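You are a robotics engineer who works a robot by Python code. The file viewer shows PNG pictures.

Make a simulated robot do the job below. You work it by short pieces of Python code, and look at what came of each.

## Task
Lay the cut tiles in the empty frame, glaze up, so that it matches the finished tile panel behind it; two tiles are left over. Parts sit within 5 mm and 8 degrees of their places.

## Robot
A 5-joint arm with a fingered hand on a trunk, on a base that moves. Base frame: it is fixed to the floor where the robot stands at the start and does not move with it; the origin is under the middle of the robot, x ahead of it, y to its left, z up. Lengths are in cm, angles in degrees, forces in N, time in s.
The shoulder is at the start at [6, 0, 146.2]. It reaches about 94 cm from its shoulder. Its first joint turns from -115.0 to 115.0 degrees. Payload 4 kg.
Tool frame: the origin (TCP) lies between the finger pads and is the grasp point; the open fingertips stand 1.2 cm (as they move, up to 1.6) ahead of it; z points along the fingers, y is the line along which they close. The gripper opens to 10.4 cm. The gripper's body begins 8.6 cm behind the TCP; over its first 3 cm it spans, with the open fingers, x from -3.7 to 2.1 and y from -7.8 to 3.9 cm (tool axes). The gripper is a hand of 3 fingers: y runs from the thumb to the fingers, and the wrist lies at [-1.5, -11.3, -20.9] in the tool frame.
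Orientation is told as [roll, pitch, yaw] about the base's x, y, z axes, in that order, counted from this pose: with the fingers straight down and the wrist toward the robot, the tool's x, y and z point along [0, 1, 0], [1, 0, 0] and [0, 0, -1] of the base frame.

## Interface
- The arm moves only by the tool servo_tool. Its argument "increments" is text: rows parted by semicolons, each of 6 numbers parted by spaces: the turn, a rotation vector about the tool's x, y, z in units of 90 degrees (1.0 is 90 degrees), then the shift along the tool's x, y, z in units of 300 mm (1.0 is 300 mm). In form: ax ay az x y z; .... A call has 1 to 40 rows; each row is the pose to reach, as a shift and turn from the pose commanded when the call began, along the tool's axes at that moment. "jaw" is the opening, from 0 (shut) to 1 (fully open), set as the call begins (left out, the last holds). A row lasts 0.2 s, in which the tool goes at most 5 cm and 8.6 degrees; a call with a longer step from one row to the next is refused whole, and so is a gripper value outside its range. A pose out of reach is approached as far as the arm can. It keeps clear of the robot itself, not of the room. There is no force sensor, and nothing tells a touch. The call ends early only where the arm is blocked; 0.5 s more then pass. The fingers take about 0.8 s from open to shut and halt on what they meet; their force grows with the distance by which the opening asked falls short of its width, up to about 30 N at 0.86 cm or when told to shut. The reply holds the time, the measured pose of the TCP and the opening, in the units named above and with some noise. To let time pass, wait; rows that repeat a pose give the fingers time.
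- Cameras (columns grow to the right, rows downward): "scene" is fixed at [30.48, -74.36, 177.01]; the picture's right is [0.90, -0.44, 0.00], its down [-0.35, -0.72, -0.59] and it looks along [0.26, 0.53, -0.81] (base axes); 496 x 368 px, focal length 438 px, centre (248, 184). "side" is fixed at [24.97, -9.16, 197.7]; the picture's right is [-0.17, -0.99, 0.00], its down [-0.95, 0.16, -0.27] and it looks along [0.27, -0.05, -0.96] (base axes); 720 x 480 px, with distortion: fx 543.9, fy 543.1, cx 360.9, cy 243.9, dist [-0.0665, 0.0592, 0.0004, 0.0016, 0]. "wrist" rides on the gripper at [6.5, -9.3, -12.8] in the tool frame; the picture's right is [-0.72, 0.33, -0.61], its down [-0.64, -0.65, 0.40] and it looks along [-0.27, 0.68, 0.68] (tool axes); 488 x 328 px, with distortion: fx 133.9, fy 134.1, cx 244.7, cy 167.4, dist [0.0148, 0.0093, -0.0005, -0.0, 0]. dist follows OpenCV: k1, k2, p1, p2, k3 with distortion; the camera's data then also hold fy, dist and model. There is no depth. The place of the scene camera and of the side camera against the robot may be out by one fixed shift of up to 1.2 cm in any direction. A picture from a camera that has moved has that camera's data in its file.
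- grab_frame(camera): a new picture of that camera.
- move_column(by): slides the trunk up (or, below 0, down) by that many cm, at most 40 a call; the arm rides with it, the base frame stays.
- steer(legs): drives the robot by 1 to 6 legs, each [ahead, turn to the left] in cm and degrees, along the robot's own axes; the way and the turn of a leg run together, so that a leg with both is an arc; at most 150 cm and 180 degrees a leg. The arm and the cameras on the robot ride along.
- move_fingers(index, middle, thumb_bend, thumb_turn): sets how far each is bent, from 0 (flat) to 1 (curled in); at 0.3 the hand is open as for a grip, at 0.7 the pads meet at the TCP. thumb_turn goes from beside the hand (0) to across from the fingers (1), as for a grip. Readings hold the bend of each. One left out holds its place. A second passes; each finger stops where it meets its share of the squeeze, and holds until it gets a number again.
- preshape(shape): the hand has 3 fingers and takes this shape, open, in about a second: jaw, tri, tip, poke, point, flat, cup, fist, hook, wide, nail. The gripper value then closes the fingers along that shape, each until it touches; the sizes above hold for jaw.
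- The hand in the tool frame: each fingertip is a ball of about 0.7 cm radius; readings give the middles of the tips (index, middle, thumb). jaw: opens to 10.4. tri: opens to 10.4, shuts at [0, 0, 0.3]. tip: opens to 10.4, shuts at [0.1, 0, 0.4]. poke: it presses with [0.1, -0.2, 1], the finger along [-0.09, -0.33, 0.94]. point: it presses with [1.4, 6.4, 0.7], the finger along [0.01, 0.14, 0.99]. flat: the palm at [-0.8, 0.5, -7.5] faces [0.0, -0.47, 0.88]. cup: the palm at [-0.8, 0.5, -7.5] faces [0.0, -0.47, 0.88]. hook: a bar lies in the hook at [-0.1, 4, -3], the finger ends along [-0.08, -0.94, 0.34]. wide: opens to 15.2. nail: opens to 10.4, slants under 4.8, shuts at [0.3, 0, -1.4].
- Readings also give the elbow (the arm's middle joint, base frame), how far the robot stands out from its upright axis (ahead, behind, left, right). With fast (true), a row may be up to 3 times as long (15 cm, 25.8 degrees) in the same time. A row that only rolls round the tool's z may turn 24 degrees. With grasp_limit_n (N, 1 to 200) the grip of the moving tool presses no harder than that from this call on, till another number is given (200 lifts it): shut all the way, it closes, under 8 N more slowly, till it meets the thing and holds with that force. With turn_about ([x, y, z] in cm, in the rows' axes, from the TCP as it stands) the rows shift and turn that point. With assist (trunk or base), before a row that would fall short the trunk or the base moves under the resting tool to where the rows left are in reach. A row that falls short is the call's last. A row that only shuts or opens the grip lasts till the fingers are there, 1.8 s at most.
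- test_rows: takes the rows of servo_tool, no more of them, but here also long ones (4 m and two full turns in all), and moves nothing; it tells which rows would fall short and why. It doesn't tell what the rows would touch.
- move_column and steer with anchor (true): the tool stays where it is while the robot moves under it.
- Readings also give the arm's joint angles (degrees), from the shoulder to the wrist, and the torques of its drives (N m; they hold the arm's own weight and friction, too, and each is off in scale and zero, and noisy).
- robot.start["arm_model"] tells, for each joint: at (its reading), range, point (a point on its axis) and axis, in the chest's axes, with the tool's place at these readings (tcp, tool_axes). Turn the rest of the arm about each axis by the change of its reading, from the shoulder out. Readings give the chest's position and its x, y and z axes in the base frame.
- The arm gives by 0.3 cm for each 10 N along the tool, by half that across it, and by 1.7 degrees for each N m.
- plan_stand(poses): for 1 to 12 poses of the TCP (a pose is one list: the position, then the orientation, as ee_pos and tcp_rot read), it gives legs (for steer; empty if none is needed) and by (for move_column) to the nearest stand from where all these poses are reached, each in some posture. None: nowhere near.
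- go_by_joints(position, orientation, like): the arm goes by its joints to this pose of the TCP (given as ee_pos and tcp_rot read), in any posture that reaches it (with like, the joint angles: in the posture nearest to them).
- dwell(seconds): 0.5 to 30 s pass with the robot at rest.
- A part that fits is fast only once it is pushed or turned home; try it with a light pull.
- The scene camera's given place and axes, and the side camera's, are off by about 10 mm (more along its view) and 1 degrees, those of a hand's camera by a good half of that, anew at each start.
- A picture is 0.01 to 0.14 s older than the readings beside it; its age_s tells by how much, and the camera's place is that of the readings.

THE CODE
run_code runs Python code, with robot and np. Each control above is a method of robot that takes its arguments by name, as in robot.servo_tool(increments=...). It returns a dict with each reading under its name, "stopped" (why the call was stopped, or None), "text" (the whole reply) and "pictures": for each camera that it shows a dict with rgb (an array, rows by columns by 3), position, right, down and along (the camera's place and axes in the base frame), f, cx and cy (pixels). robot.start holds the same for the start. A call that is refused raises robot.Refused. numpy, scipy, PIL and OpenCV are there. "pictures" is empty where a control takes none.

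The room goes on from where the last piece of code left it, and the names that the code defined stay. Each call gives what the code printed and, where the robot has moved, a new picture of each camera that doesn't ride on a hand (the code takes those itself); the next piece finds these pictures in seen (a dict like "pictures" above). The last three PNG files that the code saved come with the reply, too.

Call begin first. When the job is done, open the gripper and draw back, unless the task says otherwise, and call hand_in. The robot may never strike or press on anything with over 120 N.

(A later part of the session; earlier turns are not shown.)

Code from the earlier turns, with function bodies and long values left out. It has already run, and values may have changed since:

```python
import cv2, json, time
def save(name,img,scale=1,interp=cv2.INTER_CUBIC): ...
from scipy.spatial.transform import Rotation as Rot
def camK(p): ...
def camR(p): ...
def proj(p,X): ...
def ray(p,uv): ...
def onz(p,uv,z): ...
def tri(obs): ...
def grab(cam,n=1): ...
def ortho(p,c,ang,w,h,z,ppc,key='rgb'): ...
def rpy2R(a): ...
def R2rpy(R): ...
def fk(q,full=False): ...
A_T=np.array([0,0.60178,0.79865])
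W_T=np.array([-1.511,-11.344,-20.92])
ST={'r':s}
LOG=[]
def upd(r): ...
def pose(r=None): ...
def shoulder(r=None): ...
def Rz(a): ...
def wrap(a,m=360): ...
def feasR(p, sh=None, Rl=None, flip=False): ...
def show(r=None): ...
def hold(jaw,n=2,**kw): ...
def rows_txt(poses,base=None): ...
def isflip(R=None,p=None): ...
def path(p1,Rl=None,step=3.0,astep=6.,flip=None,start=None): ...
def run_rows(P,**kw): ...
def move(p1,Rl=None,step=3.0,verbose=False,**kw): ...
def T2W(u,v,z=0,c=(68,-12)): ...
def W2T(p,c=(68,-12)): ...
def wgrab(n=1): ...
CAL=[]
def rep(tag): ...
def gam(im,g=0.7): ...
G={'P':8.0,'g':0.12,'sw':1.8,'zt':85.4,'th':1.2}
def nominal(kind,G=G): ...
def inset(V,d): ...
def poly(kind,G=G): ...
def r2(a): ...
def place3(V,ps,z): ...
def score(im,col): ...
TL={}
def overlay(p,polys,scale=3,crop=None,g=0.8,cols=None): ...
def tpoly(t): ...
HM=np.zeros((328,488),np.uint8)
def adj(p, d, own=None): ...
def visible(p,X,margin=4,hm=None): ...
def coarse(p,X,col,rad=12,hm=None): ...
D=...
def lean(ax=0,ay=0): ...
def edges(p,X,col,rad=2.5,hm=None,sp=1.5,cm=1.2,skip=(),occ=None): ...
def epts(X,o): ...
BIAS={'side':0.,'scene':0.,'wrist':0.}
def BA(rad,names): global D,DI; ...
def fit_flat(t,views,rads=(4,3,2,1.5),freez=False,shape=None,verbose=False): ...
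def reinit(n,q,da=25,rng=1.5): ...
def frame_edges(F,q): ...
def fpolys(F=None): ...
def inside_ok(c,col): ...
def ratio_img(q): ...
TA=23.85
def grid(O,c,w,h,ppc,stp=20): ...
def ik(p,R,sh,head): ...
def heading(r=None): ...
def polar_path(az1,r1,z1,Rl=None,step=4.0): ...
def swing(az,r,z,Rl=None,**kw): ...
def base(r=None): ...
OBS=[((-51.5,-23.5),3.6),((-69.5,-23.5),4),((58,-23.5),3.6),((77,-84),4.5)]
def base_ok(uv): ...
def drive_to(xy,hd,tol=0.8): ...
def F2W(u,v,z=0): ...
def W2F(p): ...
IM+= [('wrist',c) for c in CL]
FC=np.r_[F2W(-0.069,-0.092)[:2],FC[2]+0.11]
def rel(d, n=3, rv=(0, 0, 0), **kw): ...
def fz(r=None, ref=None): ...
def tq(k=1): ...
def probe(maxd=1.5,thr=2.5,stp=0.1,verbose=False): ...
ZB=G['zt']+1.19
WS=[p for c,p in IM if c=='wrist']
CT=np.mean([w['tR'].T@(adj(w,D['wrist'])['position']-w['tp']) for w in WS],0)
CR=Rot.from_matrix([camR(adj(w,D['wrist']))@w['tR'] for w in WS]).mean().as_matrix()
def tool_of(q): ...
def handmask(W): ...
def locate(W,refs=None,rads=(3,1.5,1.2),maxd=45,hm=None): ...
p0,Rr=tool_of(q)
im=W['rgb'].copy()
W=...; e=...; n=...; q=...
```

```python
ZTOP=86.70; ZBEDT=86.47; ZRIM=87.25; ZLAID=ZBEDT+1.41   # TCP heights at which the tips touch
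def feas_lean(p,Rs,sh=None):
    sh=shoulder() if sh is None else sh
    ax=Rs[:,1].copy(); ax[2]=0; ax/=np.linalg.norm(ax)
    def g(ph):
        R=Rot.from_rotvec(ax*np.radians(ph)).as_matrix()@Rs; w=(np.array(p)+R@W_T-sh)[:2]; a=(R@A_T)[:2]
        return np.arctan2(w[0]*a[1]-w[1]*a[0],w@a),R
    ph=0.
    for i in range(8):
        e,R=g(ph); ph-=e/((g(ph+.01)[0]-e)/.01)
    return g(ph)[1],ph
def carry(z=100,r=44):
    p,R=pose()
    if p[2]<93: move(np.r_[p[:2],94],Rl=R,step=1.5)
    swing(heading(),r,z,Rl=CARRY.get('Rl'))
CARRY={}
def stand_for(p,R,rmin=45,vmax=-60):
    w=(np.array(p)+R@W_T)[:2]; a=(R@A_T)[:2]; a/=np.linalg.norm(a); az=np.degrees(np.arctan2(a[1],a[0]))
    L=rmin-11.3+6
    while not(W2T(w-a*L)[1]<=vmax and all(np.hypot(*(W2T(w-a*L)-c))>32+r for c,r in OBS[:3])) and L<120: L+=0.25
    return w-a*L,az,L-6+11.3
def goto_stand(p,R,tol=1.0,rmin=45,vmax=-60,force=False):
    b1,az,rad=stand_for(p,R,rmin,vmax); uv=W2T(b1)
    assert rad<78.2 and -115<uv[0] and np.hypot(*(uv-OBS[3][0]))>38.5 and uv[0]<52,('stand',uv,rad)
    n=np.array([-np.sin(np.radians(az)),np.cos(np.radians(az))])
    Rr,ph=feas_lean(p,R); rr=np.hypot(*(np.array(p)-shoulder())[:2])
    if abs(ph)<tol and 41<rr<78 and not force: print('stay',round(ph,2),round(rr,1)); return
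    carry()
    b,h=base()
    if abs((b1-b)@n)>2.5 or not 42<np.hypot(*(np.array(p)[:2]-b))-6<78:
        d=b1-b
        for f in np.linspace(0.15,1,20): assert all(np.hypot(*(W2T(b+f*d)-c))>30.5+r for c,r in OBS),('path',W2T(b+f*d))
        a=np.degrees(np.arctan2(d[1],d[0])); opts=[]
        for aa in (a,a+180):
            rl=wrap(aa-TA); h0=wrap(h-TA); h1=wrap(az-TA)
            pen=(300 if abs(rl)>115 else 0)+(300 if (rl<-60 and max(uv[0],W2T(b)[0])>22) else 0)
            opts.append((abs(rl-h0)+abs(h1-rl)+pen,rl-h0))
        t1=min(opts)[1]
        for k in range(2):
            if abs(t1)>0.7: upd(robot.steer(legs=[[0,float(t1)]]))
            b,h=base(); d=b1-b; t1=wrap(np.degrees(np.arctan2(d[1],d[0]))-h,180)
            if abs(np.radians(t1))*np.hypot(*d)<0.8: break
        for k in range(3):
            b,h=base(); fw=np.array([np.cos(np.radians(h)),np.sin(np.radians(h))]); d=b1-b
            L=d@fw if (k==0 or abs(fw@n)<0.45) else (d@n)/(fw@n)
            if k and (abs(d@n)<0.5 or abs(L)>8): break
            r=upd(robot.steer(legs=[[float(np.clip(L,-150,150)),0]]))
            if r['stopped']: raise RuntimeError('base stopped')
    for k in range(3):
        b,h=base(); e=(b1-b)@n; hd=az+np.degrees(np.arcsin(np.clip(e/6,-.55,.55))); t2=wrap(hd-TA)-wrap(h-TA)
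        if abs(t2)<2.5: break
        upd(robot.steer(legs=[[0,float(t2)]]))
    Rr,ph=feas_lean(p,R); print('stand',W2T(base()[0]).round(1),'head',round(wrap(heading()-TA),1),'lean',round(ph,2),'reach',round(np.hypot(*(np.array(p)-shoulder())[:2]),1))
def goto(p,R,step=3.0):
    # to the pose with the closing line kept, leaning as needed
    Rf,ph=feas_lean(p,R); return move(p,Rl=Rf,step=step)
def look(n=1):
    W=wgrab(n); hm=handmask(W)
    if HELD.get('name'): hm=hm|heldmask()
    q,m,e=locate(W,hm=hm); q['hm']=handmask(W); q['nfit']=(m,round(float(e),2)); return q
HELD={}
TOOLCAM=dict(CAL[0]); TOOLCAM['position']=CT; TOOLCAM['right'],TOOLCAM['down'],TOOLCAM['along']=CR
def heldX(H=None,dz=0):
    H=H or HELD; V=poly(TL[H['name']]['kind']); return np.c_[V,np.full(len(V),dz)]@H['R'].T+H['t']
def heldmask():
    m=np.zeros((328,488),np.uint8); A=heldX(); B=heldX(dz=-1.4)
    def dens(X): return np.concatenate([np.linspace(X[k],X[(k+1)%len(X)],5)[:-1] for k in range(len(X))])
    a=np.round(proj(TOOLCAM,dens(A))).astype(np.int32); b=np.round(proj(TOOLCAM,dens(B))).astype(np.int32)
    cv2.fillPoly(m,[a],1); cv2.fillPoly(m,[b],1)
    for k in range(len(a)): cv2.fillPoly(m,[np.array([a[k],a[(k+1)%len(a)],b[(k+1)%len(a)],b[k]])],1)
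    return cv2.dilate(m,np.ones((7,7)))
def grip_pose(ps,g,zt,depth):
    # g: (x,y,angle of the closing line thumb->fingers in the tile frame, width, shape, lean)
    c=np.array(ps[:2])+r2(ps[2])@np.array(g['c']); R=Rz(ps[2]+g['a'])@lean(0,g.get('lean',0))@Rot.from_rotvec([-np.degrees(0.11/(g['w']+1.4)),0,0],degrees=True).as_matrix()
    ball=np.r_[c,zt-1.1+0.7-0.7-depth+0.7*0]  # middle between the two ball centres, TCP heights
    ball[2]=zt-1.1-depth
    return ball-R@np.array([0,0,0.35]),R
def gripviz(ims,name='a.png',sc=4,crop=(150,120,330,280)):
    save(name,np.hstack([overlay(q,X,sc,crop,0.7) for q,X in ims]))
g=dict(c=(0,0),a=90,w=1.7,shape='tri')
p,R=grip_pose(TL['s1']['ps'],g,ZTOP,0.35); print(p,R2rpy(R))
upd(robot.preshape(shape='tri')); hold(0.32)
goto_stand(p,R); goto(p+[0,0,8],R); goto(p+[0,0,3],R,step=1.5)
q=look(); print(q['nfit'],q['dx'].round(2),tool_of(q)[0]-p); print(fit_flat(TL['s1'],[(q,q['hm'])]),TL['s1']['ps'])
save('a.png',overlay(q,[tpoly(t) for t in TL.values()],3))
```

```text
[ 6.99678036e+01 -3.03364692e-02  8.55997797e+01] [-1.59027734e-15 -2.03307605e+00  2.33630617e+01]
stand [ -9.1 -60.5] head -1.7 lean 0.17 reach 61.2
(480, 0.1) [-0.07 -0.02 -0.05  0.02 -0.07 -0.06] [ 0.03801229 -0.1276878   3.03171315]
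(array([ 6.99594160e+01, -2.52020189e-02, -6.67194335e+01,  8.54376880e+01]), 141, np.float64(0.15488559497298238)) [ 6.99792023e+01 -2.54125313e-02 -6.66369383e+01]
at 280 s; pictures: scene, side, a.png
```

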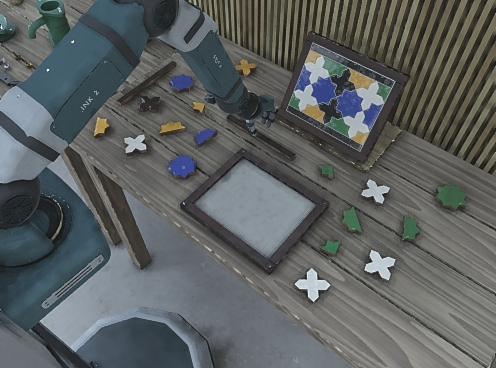

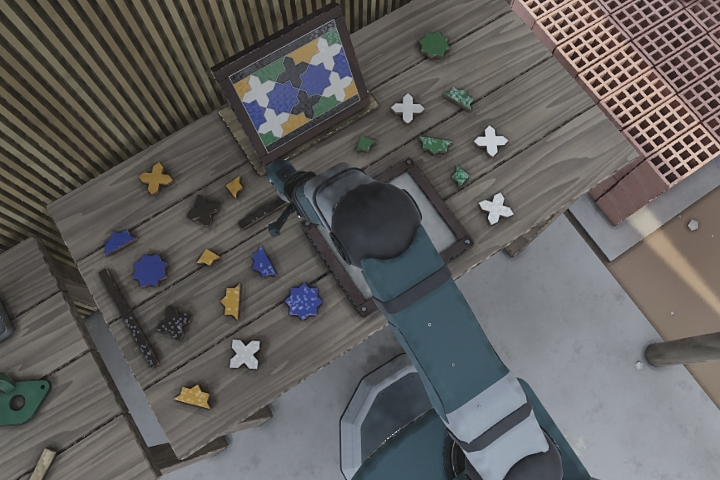

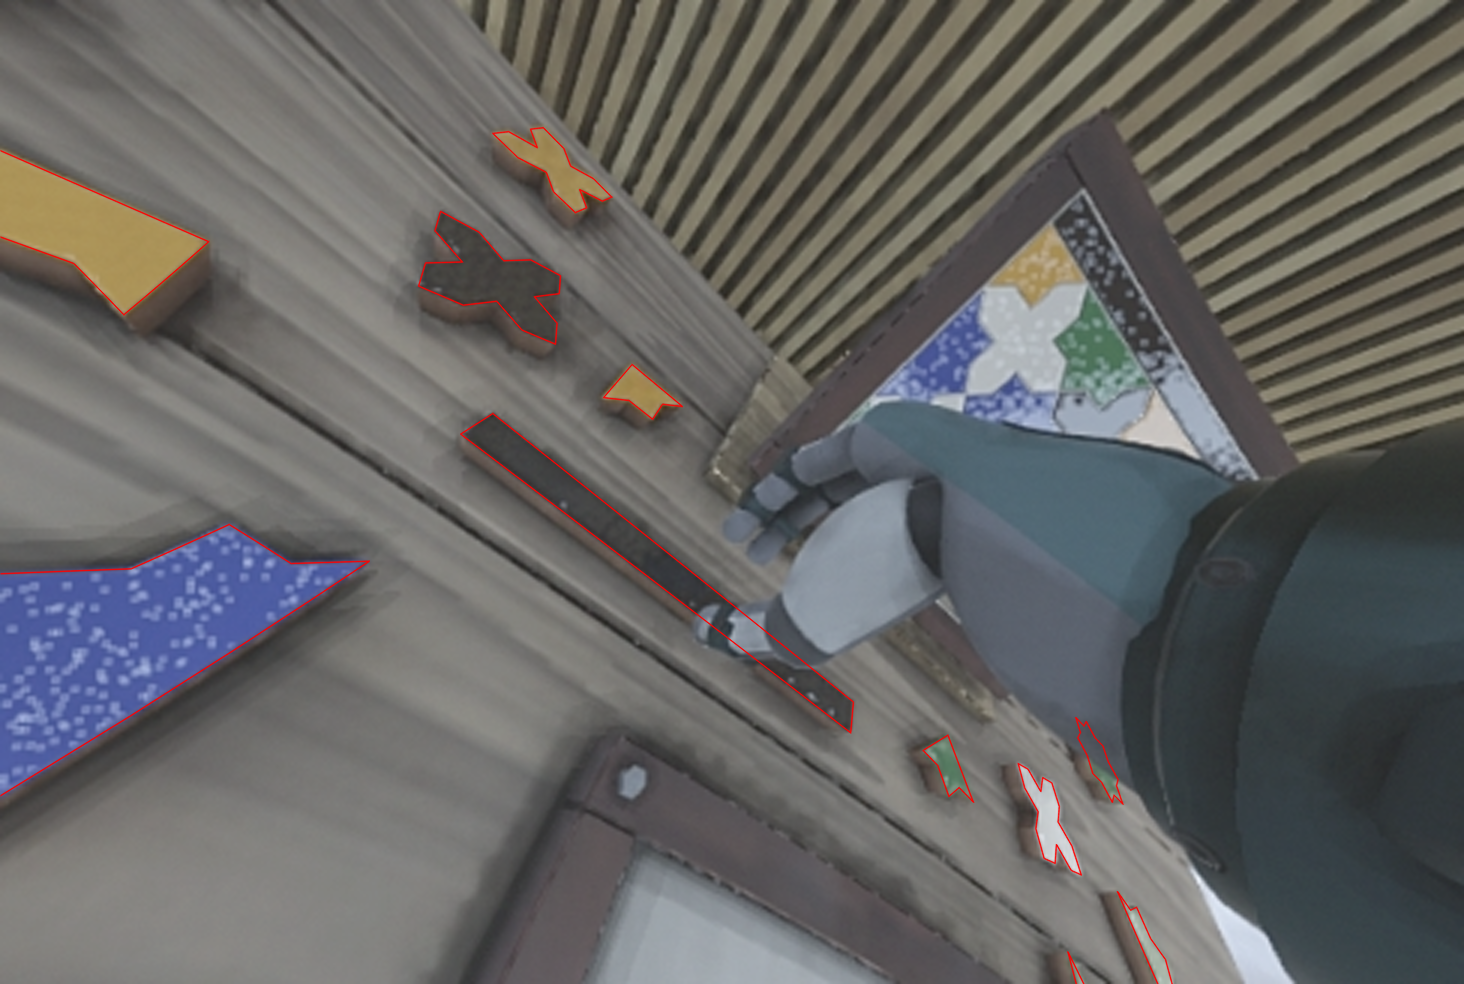

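```python
def step_to(pm,Rm,pd,Rd,rot=True,stp=0.5,**kw):
    # relative move that takes the seen pose to the wanted one
    Rf,ph=feas_lean(pd,Rd); rv=Rot.from_matrix(Rf@Rm.T).as_rotvec(degrees=True); d=pd-pm
    if not rot or np.linalg.norm(rv)<0.35:
        sh=shoulder(); a=(pm-sh)[:2]; rv=np.array([0,0,np.degrees((a[0]*d[1]-a[1]*d[0])/(a@a))])
    n=int(max(np.ceil(np.linalg.norm(d)/stp),np.ceil(np.linalg.norm(rv)/3),1))+1
    return rel(d,n=n,rv=rv,**kw)
def fine(pd,Rd,tol=0.1,tolz=0.07,it=4,q=None):
    for i in range(it+1):
        q=look() if (q is None or i) else q
        pm,Rm=tool_of(q); e=pd-pm
        if (np.hypot(*e[:2])<tol and abs(e[2])<tolz) or i==it: break
        step_to(pm,Rm,pd,Rd)
    print('fine',i,e.round(2),q['nfit']); return q
def set_held_from_rest(n,q,show_=True):
    t=TL[n]; x,m,e=fit_flat(t,[(q,q['hm'])],rads=(4,2.5,1.5,1.2)); pm,Rm=tool_of(q)
    print('moved by',(x[:3]-t['ps']).round(2),m,round(e,2)); t['ps']=x[:3]
    HELD.update(name=n,R=Rm.T@Rz(x[2]),t=Rm.T@(np.r_[x[:2],x[3]]-pm)); HELD['t0']=HELD['t'].copy(); HELD['R0']=HELD['R'].copy()
def fit_held(q,rads=(3,1.5,1.2),sz=0.03,extra=(),st=2.0):
    t=TL[HELD['name']]; V=np.c_[poly(t['kind']),np.zeros(len(poly(t['kind'])))]; pm,Rm=tool_of(q)
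    gc=np.r_[HELD.get('gc',(0,0)),0]
    def cur(x):
        R=Rot.from_rotvec(x[3:],degrees=True).as_matrix()@HELD['R0']; return R,HELD['t0']+x[:3]+HELD['R0']@gc-R@gc
    def Xw(x):
        R,tt=cur(x); return (V@R.T+tt)@Rm.T+pm
    x=HELD.get('x',np.zeros(6)).copy(); sig=np.array([.3,.3,sz,st/2,st,3.])
    for rad in rads:
        ob=[(v,edges(v,Xw(x),t['col'],rad,hm,sp=1.0),b) for v,hm,b in [(q,q['hm'],BIAS['wrist'])]+list(extra)]; ob=[o for o in ob if o[1]]
        if not ob: print('held tile not seen'); return None
        def f(y): return np.concatenate([((proj(v,epts(Xw(y),o))-o['uv'])*o['N']).sum(1)+b for v,o,b in ob])
        for it in range(3):
            r=f(x); J=np.stack([(f(x+1e-4*np.eye(6)[k])-r)/1e-4 for k in range(6)],1); w=1/(1+(r/(0.2*rad))**2)/0.35**2
            x=x-np.linalg.solve(J.T@(J*w[:,None])+np.diag(1/sig**2),J.T@(w*r)+x/sig**2)
    HELD['x']=x; HELD['R'],HELD['t']=cur(x); HELD['fit']=(len(r),ob[0][1]['n0'],round(float(np.median(abs(r))),2))
    return x
def held_world(q):
    pm,Rm=tool_of(q); R=Rm@HELD['R']; t=Rm@HELD['t']+pm; return t,R
def heldW(q,dz=0):
    pm,Rm=tool_of(q); return heldX(dz=dz)@Rm.T+pm
def restpolys(): return [tpoly(t) for t in TL.values() if t.get('state','rest')=='rest']
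q=fine(p+[0,0,1.0],R,q=q,it=1); q=fine(p,R,q=q)
TL['s1']['state']='held'
r=hold(0,n=4,grasp_limit_n=10); print(r['finger_gap'],r['fingertips'],r['joint torques'])
q1=look(); set_held_from_rest('s1',q1); print(HELD)
rel((0,0,1.5),n=6); q2=look(); print(fit_held(q2,sz=0.2),HELD['fit'],ST['r']['finger_gap'],ST['r']['fingertips'])
gripviz([(q1,[tpoly(TL['s1'])]),(q2,[heldW(q2)])],crop=(140,110,340,270),sc=4)
```

```text
fine 1 [-0.08  0.03  0.06] (515, 0.12)
fine 2 [-0.01 -0.03  0.  ] (511, 0.13)
1.31 [[0.88, 1.26, 0.4], [-0.86, 1.25, 0.39], [-0.07, -1.28, 0.38]] [0.75, -21.59, -0.38, -5.13, -0.11, -0.8, 0.09]
moved by [-0.02  0.06 -0.1 ] 136 0.1
{'name': 's1', 'R': array([[-9.99991652e-01, -4.08556911e-03, -6.23609176e-05],
       [-4.08519077e-03,  9.99354086e-01,  3.57032609e-02],
       [-8.35475021e-05,  3.57032176e-02, -9.99362433e-01]]), 't': array([ 0.03128121, -0.03257996,  0.12002261]), 't0': array([ 0.03128121, -0.03257996,  0.12002261]), 'R0': array([[-9.99991652e-01, -4.08556911e-03, -6.23609176e-05],
       [-4.08519077e-03,  9.99354086e-01,  3.57032609e-02],
       [-8.35475021e-05,  3.57032176e-02, -9.99362433e-01]])}
[-0.06379743 -0.02128358 -0.0536895  -1.04140235  0.50702834 -0.51018455] (219, 219, 0.06) 1.29 [[0.88, 1.26, 0.4], [-0.86, 1.25, 0.39], [-0.07, -1.28, 0.38]]
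at 286 s; pictures: scene, side, a.png
```

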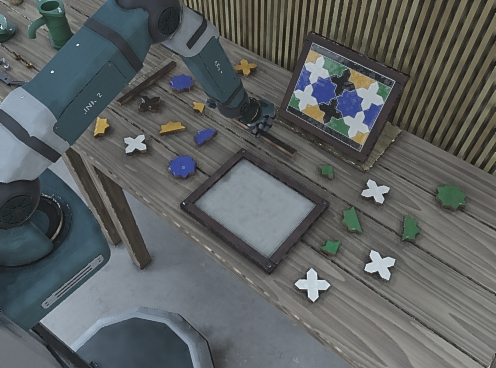

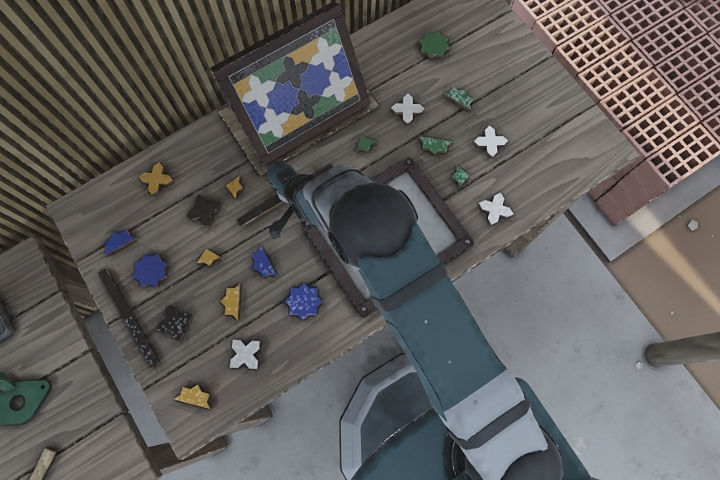

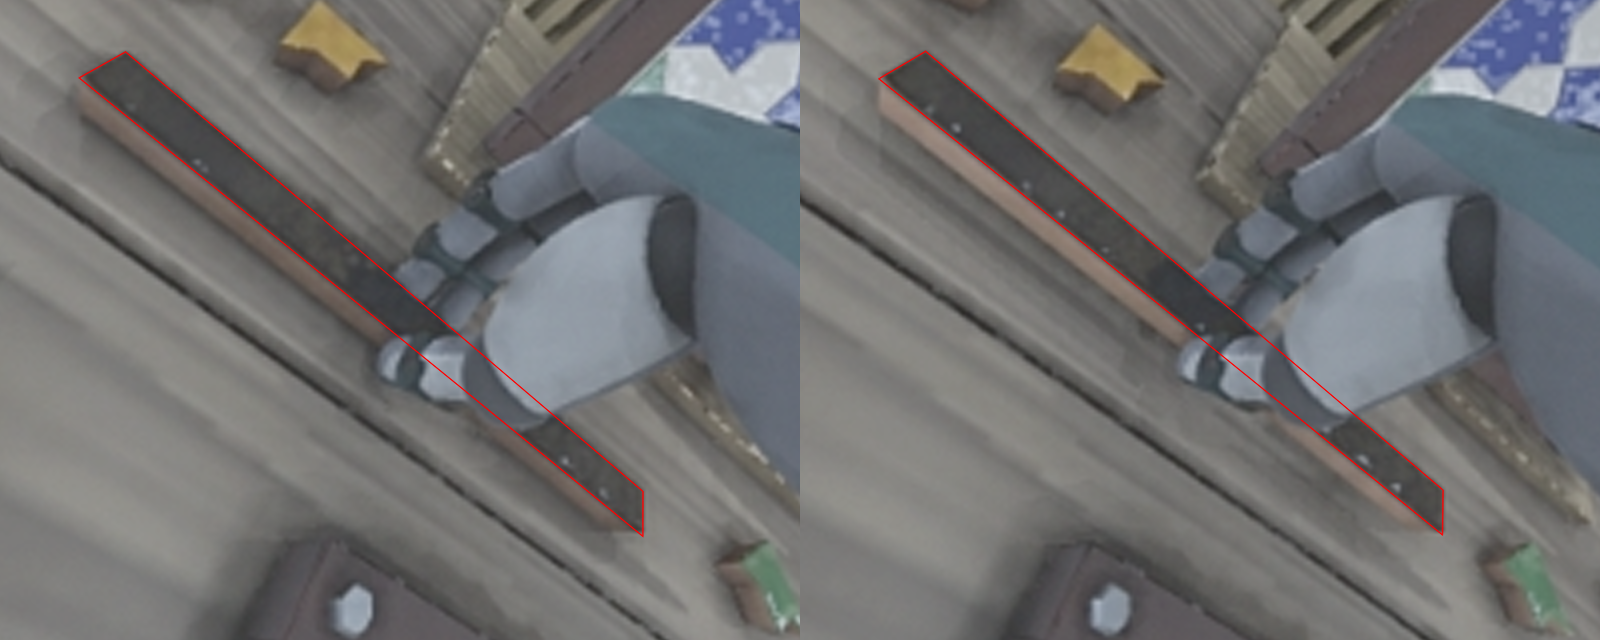

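```python
upd(robot.dwell(seconds=10)); q=look(); print(fit_held(q,sz=0.2).round(2),HELD['fit'])
HELD.pop('x'); print(fit_held(q,st=0.7).round(2),HELD['fit'])
def tool_for(ps,ztop):
    Rd=Rz(ps[2])@HELD['R'].T; return np.r_[ps[0],ps[1],ztop]-Rd@HELD['t'],Rd
def fps(u,v,a): return np.r_[F2W(u,v)[:2],FC[2]+a]
def tile_err(q,ps,ztop):
    t,R=held_world(q); gc=np.r_[HELD.get('gc',(0,0)),0]
    e=np.r_[(t+R@gc)[:2]-(ps[:2]+r2(ps[2])@gc[:2]),(t+R@gc)[2]-ztop]; yaw=wrap(np.degrees(np.arctan2(R[1,0],R[0,0]))-ps[2]); tilt=np.degrees(R[:2,2]@r2(FC[2]))
    return np.r_[e[:2]@r2(FC[2]),e[2]],yaw,tilt
tg=fps(0,8.92,0)
pd,Rd=tool_for(tg,ZB+1.3); CARRY['Rl']=pose()[1]
goto_stand(pd,Rd,tol=0.5); goto(pd+[0,0,6],Rd); goto(pd+[0,0,1.5],Rd,step=1.5)
q=look(); print(fit_held(q,st=0.7).round(2),HELD['fit'],q['nfit'],tile_err(q,tg,ZB))
FR=np.r_[FC,24.15,19.72,ZB-1.4,ZB-0.6]
save('a.png',overlay(q,restpolys()+[heldW(q)]+fpolys(),4,(0,60,380,328)))
```

```text
[-0.06 -0.06 -0.02 -1.95  0.27  0.76] (220, 220, 0.05)
[-0.09 -0.08 -0.04 -0.86  0.51  0.62] (220, 220, 0.08)
stand [  5.1 -60.2] head -0.0 lean -0.03 reach 51.0
[-0.07  0.03 -0.03 -0.68  1.11  0.02] (198, 218, 0.09) (246, 0.11) (array([0.04107197, 0.26904314, 2.7330344 ]), np.float64(0.7002810294025608), array([0.32222076, 0.31833915]))
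at 312 s; pictures: scene, side, a.png
```

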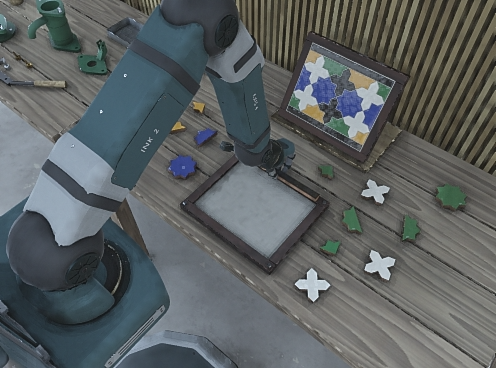

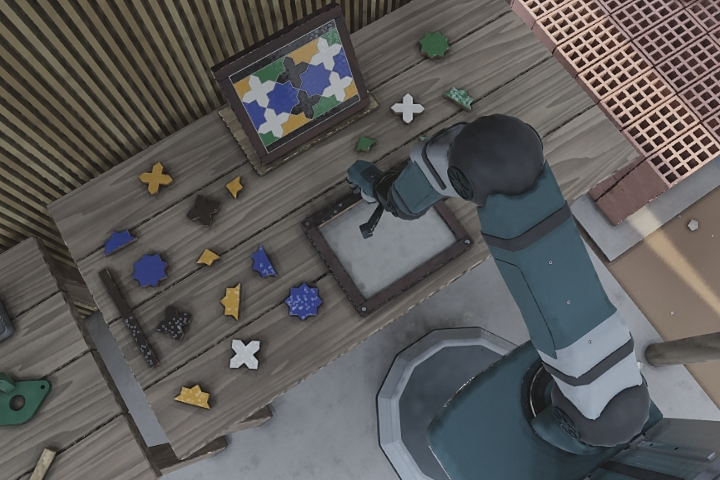

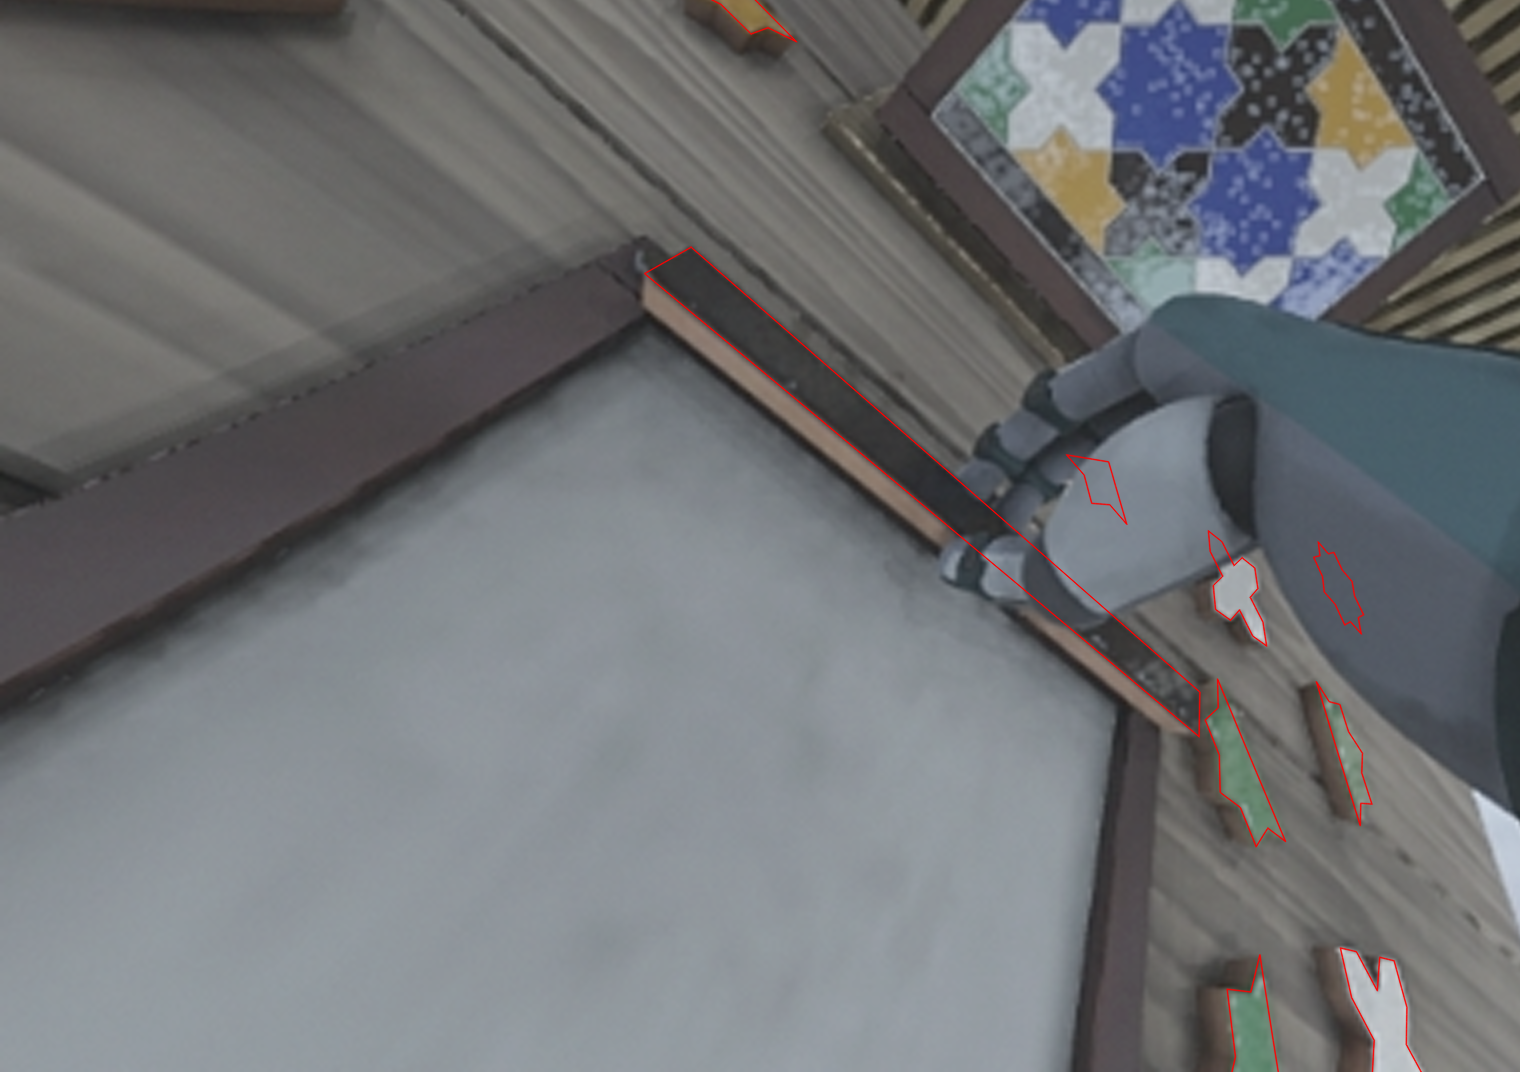

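```python
def align(tg,ztop,tol=0.04,tolz=0.08,tola=0.6,it=8,q=None,wv=1.0,st=2.0,quiet=False):
    for i in range(it+1):
        q=look() if (q is None or i) else q
        fit_held(q,st=st); e,yaw,tilt=tile_err(q,tg,ztop)
        if not quiet: print('  al',i,e.round(2),round(yaw,2),tilt.round(1),q['nfit'],HELD['fit'])
        if (np.hypot(e[0],e[1]*wv)<tol and abs(e[2])<tolz and abs(yaw)<tola) or i==it: break
        pm,Rm=tool_of(q); gc=np.r_[HELD.get('gc',(0,0)),0]
        Rd=Rz(-yaw)@Rm if abs(yaw)>0.6*tola else Rm
        Rf,ph=feas_lean(pm-np.r_[r2(FC[2])@e[:2],e[2]],Rd)
        gt=HELD['t']+HELD['R']@gc
        gain=1.0 if np.linalg.norm(e)>0.15 else 0.8
        pd=pm+Rm@gt-gain*np.r_[r2(FC[2])@e[:2],e[2]]-Rf@gt
        step_to(pm,Rm,pd,Rf,rot=abs(yaw)>0.6*tola)
    return q
def lower(d,stp=0.15,thr=3.0):
    ref=tq(1); done=0; out=[]
    while done<d-1e-6:
        s_=min(stp,d-done); r=rel((0,0,-s_),n=2); done+=s_; f=fz(r,ref); out.append(round(float(f),1))
        if f>thr: break
    print('  lower',round(done,2),out); return done,f
tg=fps(0,8.6,0)
q=align(tg,ZB+1.05,q=q,wv=0.4,st=0.7)
d,f=lower(0.45)
q=look(); fit_held(q,st=0.7); print(tile_err(q,tg,ZB),ST['r']['ee_pos'])
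save('a.png',overlay(q,restpolys()+[heldW(q)]+fpolys(),6,(120,100,340,280)))
```

```text
al 0 [0.04 0.59 1.68] 0.71 [0.3 0.3] (246, 0.11) (197, 218, 0.09)
  al 1 [-0.27  0.05 -0.12] 0.27 [-0.2  0.6] (217, 0.12) (122, 220, 0.06)
  al 2 [ 0.01 -0.02 -0.04] 0.18 [-0.4  0.7] (221, 0.1) (124, 221, 0.07)
  lower 0.45 [-0.7, -0.3, -0.3]
(array([-0.14697799, -0.01554077,  0.63044156]), np.float64(0.4150502661220514), array([-1.07554026,  0.64238321])) [66.22, -16.77, 87.41]
at 316 s; pictures: scene, side, a.png
```

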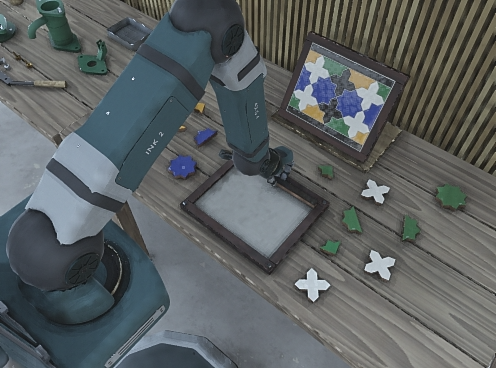

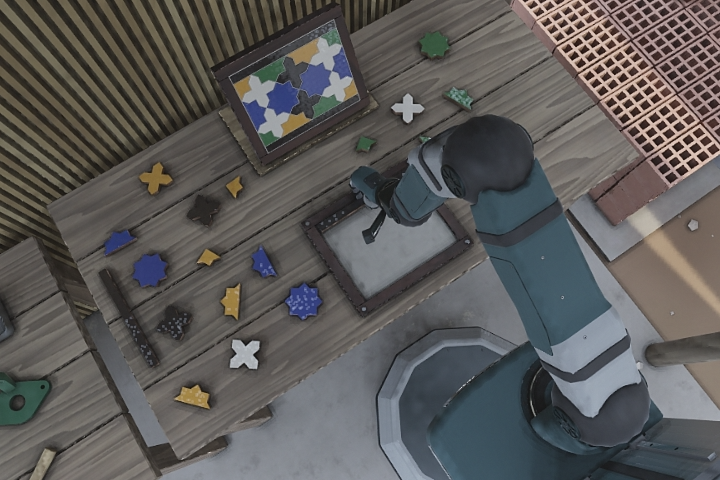

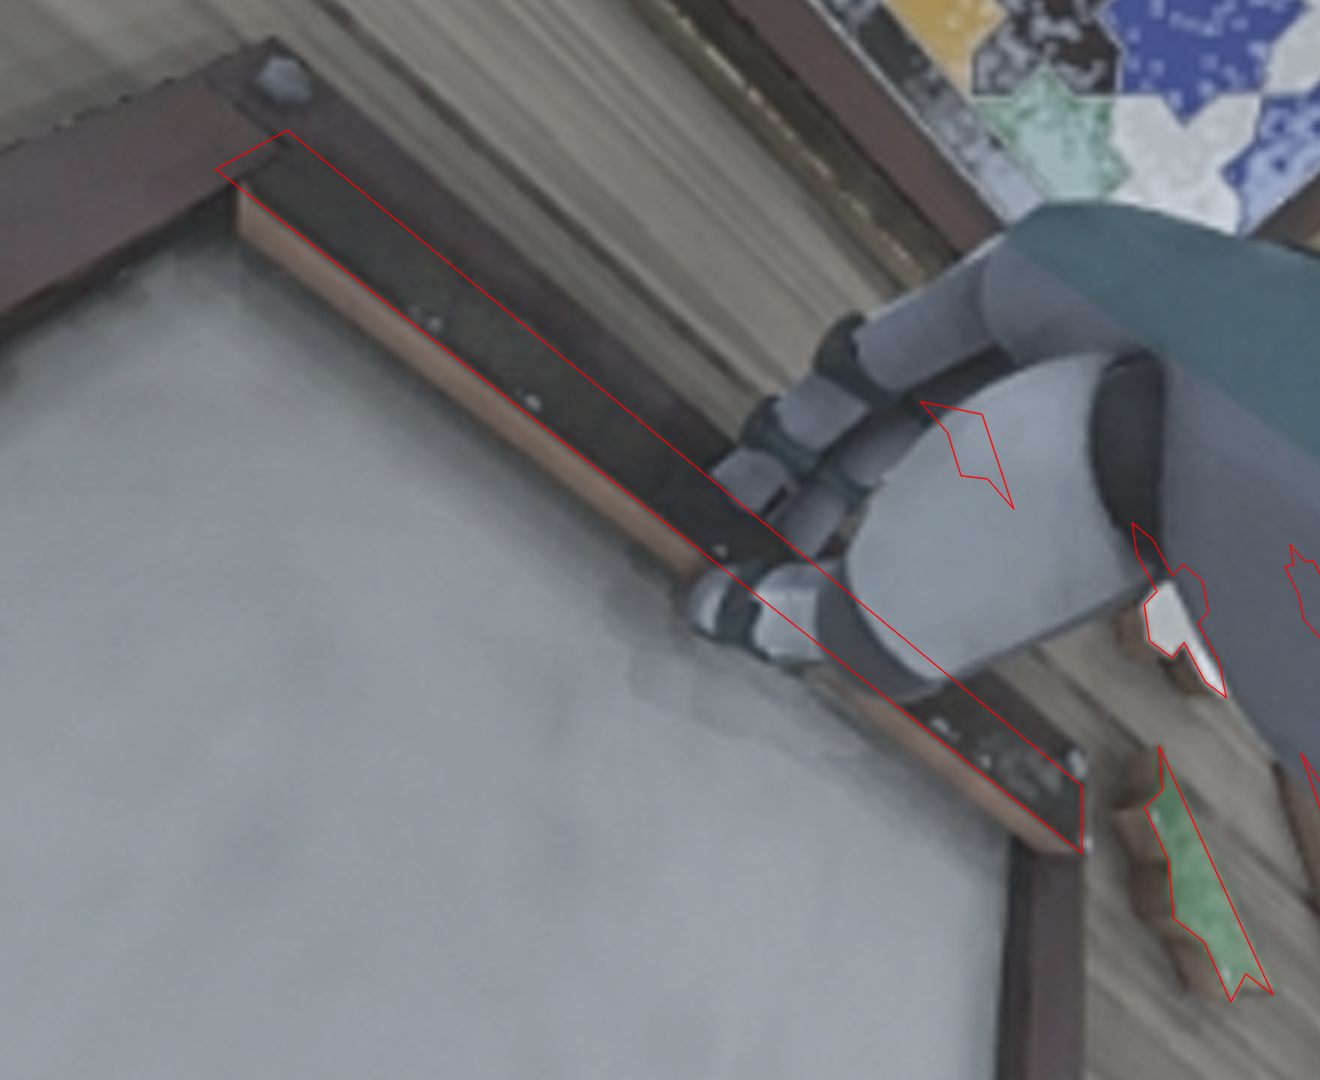

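```python
print(HELD['x'].round(2))
W=wgrab(4); q,_,_=locate(W,hm=handmask(W)|heldmask()); q['hm']=handmask(W)
def stretch(p,lo=20,hi=130,sat=2.0):
    im=p['f32']; m=im.mean(-1,keepdims=True); o=dict(p); o['rgb']=np.clip((m+(im-m)*sat-lo)/(hi-lo)*255,0,255).astype(np.uint8); return o
H0=dict(name='s1',R=HELD['R0'],t=HELD['t0']); pm,Rm=tool_of(q)
X0=heldX(H0)@Rm.T+pm; X1=heldX(H0,-1.4)@Rm.T+pm
def fp_lines():
    out=[]
    for X in fpolys():
        for k in range(4):
            for a,b in ((0,.15),(.85,1)):
                A,B=X[k],X[(k+1)%4]; out.append(np.array([A+(B-A)*a,A+(B-A)*b]))
    return out
L=fp_lines()
save('a.png',np.hstack([overlay(stretch(q),[X0,X1]+L,12,c,1,cols=[(255,0,0),(255,255,0)]+[(0,255,255)]*16) for c in ((140,105,200,165),(260,200,320,260))]))
Sx=adj(grab('side',2),D['side']); Cx=adj(grab('scene',2),D['scene'])
save('b.png',np.hstack([overlay(stretch(Sx),[X0]+L,12,(300,190,360,250),1,cols=[(255,0,0)]+[(0,255,255)]*16),overlay(stretch(Cx),[X0]+L,12,(275,165,335,225),1,cols=[(255,0,0)]+[(0,255,255)]*16)]))
print(W2F(X0).round(2),(X0[:,2]-ZB).round(2))
```

```text
[ 0.34  0.01 -0.01 -0.05 -0.7  -0.43]
[[ 12.13   7.72]
 [ 12.13   9.42]
 [-11.74   9.42]
 [-11.74   7.71]] [0.7  0.68 0.53 0.55]
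at 316 s; pictures: a.png, b.png
```

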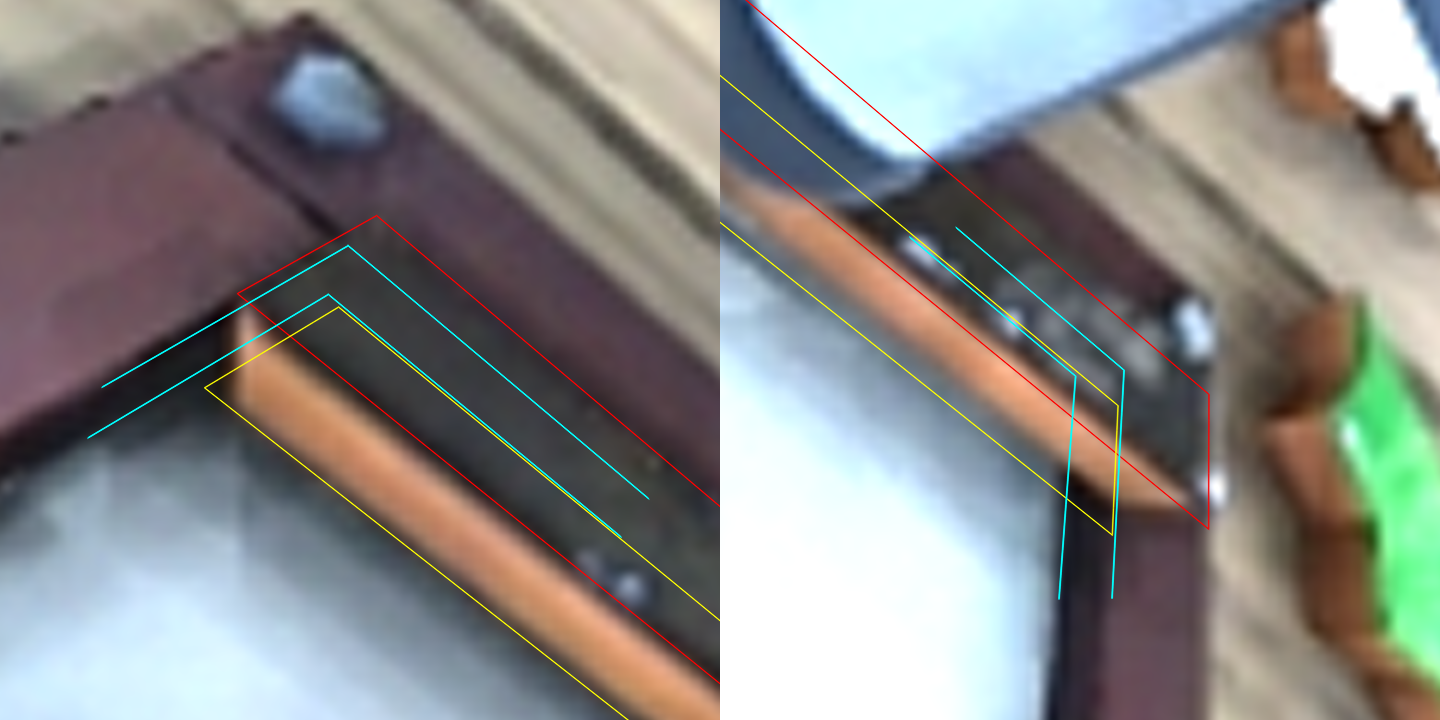

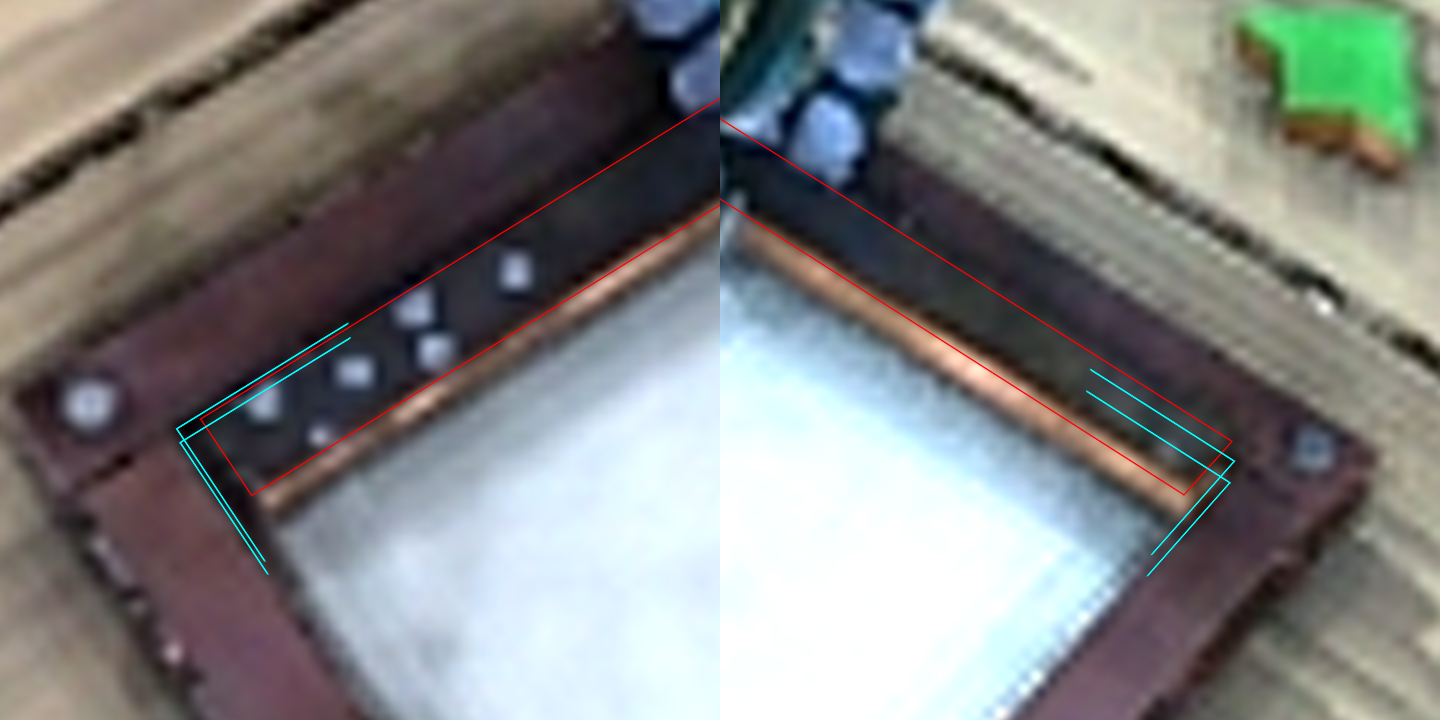

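```python
HELD['R'],HELD['t']=HELD['R0'].copy(),HELD['t0'].copy(); HELD.pop('x')
def relF(du,dv,dz=0,**kw):
    pm,Rm=pose(); return step_to(pm,Rm,pm+np.r_[r2(FC[2])@[du,dv],dz],Rm,rot=False,**kw)
relF(-0.2,0)
def stripview(q,cr=((140,105,200,165),(260,200,320,260)),name='a.png'):
    X0=heldW(q); V=inset(poly('strip'),0.22); pm,Rm=tool_of(q); X1=(np.c_[V,np.full(4,-1.4)]@HELD['R'].T+HELD['t'])@Rm.T+pm
    save(name,np.hstack([overlay(stretch(q),[X0,X1]+L,12,c,1,cols=[(255,0,0),(255,255,0)]+[(0,255,255)]*16) for c in cr]))
    print(W2F(X0).round(2),(X0[:,2]-ZB).round(2))
q=look(2); stripview(q); print(ST['r']['joint torques'],ST['r']['fingertips'])
```

```text
[[ 11.91   7.74]
 [ 11.91   9.44]
 [-11.97   9.41]
 [-11.96   7.71]] [0.74 0.72 0.61 0.64]
[0.99, -18.13, -0.5, -3.41, -0.07, -0.71, 0.12] [[0.88, 1.26, 0.4], [-0.97, 1.28, 0.47], [0.04, -1.34, 0.3]]
at 316 s; pictures: scene, side, a.png
```

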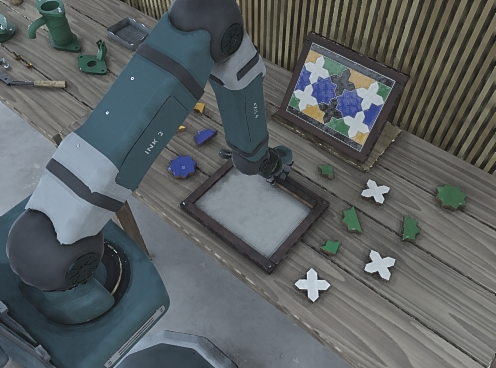

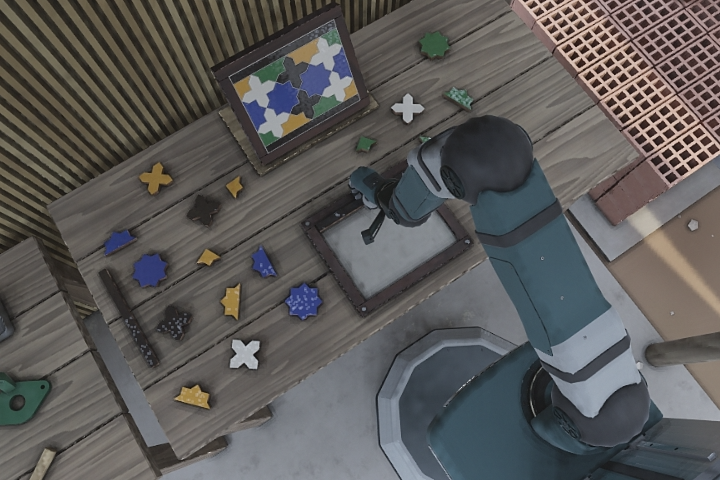

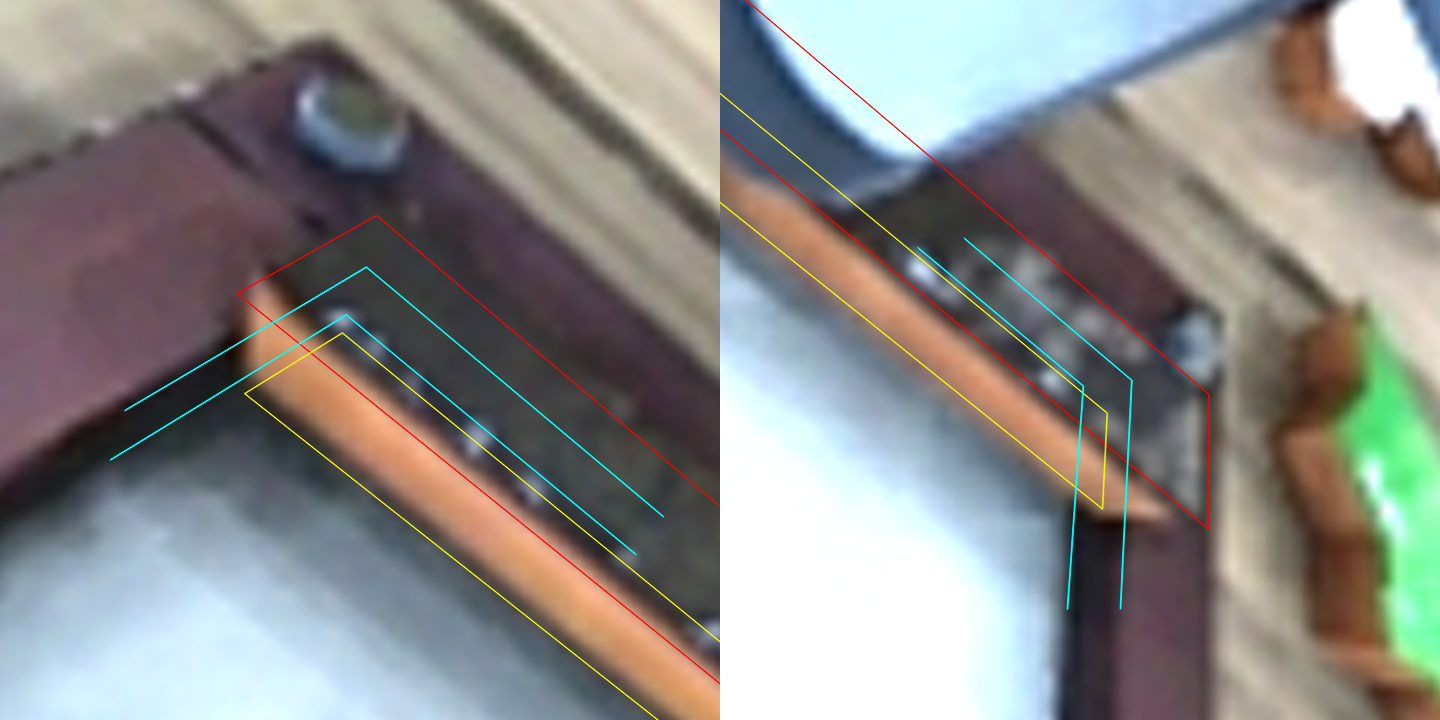

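```python
lower(0.15)
r=hold(0.26,n=3); print(r['finger_gap'],r['fingertips'])
HELD.clear(); CARRY.clear()
rel((0,0,3),n=4)
TL['s1']['ps']=tg.copy(); TL['s1']['z']=ZB
q=look(2)
def tile3(t,ps=None,z=None,under=0.22):
    ps=t['ps'] if ps is None else ps; z=(t['z'] or G['zt']) if z is None else z
    return place3(poly(t['kind']),ps,z),place3(inset(poly(t['kind']),under),ps,z-1.4)
save('a.png',overlay(stretch(q),list(tile3(TL['s1']))+L,7,(120,120,330,290),1,cols=[(255,0,0),(255,255,0)]+[(0,255,255)]*16))
```

```text
lower 0.15 [-0.2]
2.63 [[0.96, 2.14, 0.37], [-0.96, 2.15, 0.41], [-0.01, -2.22, 0.22]]
at 320 s; pictures: scene, side, a.png
```

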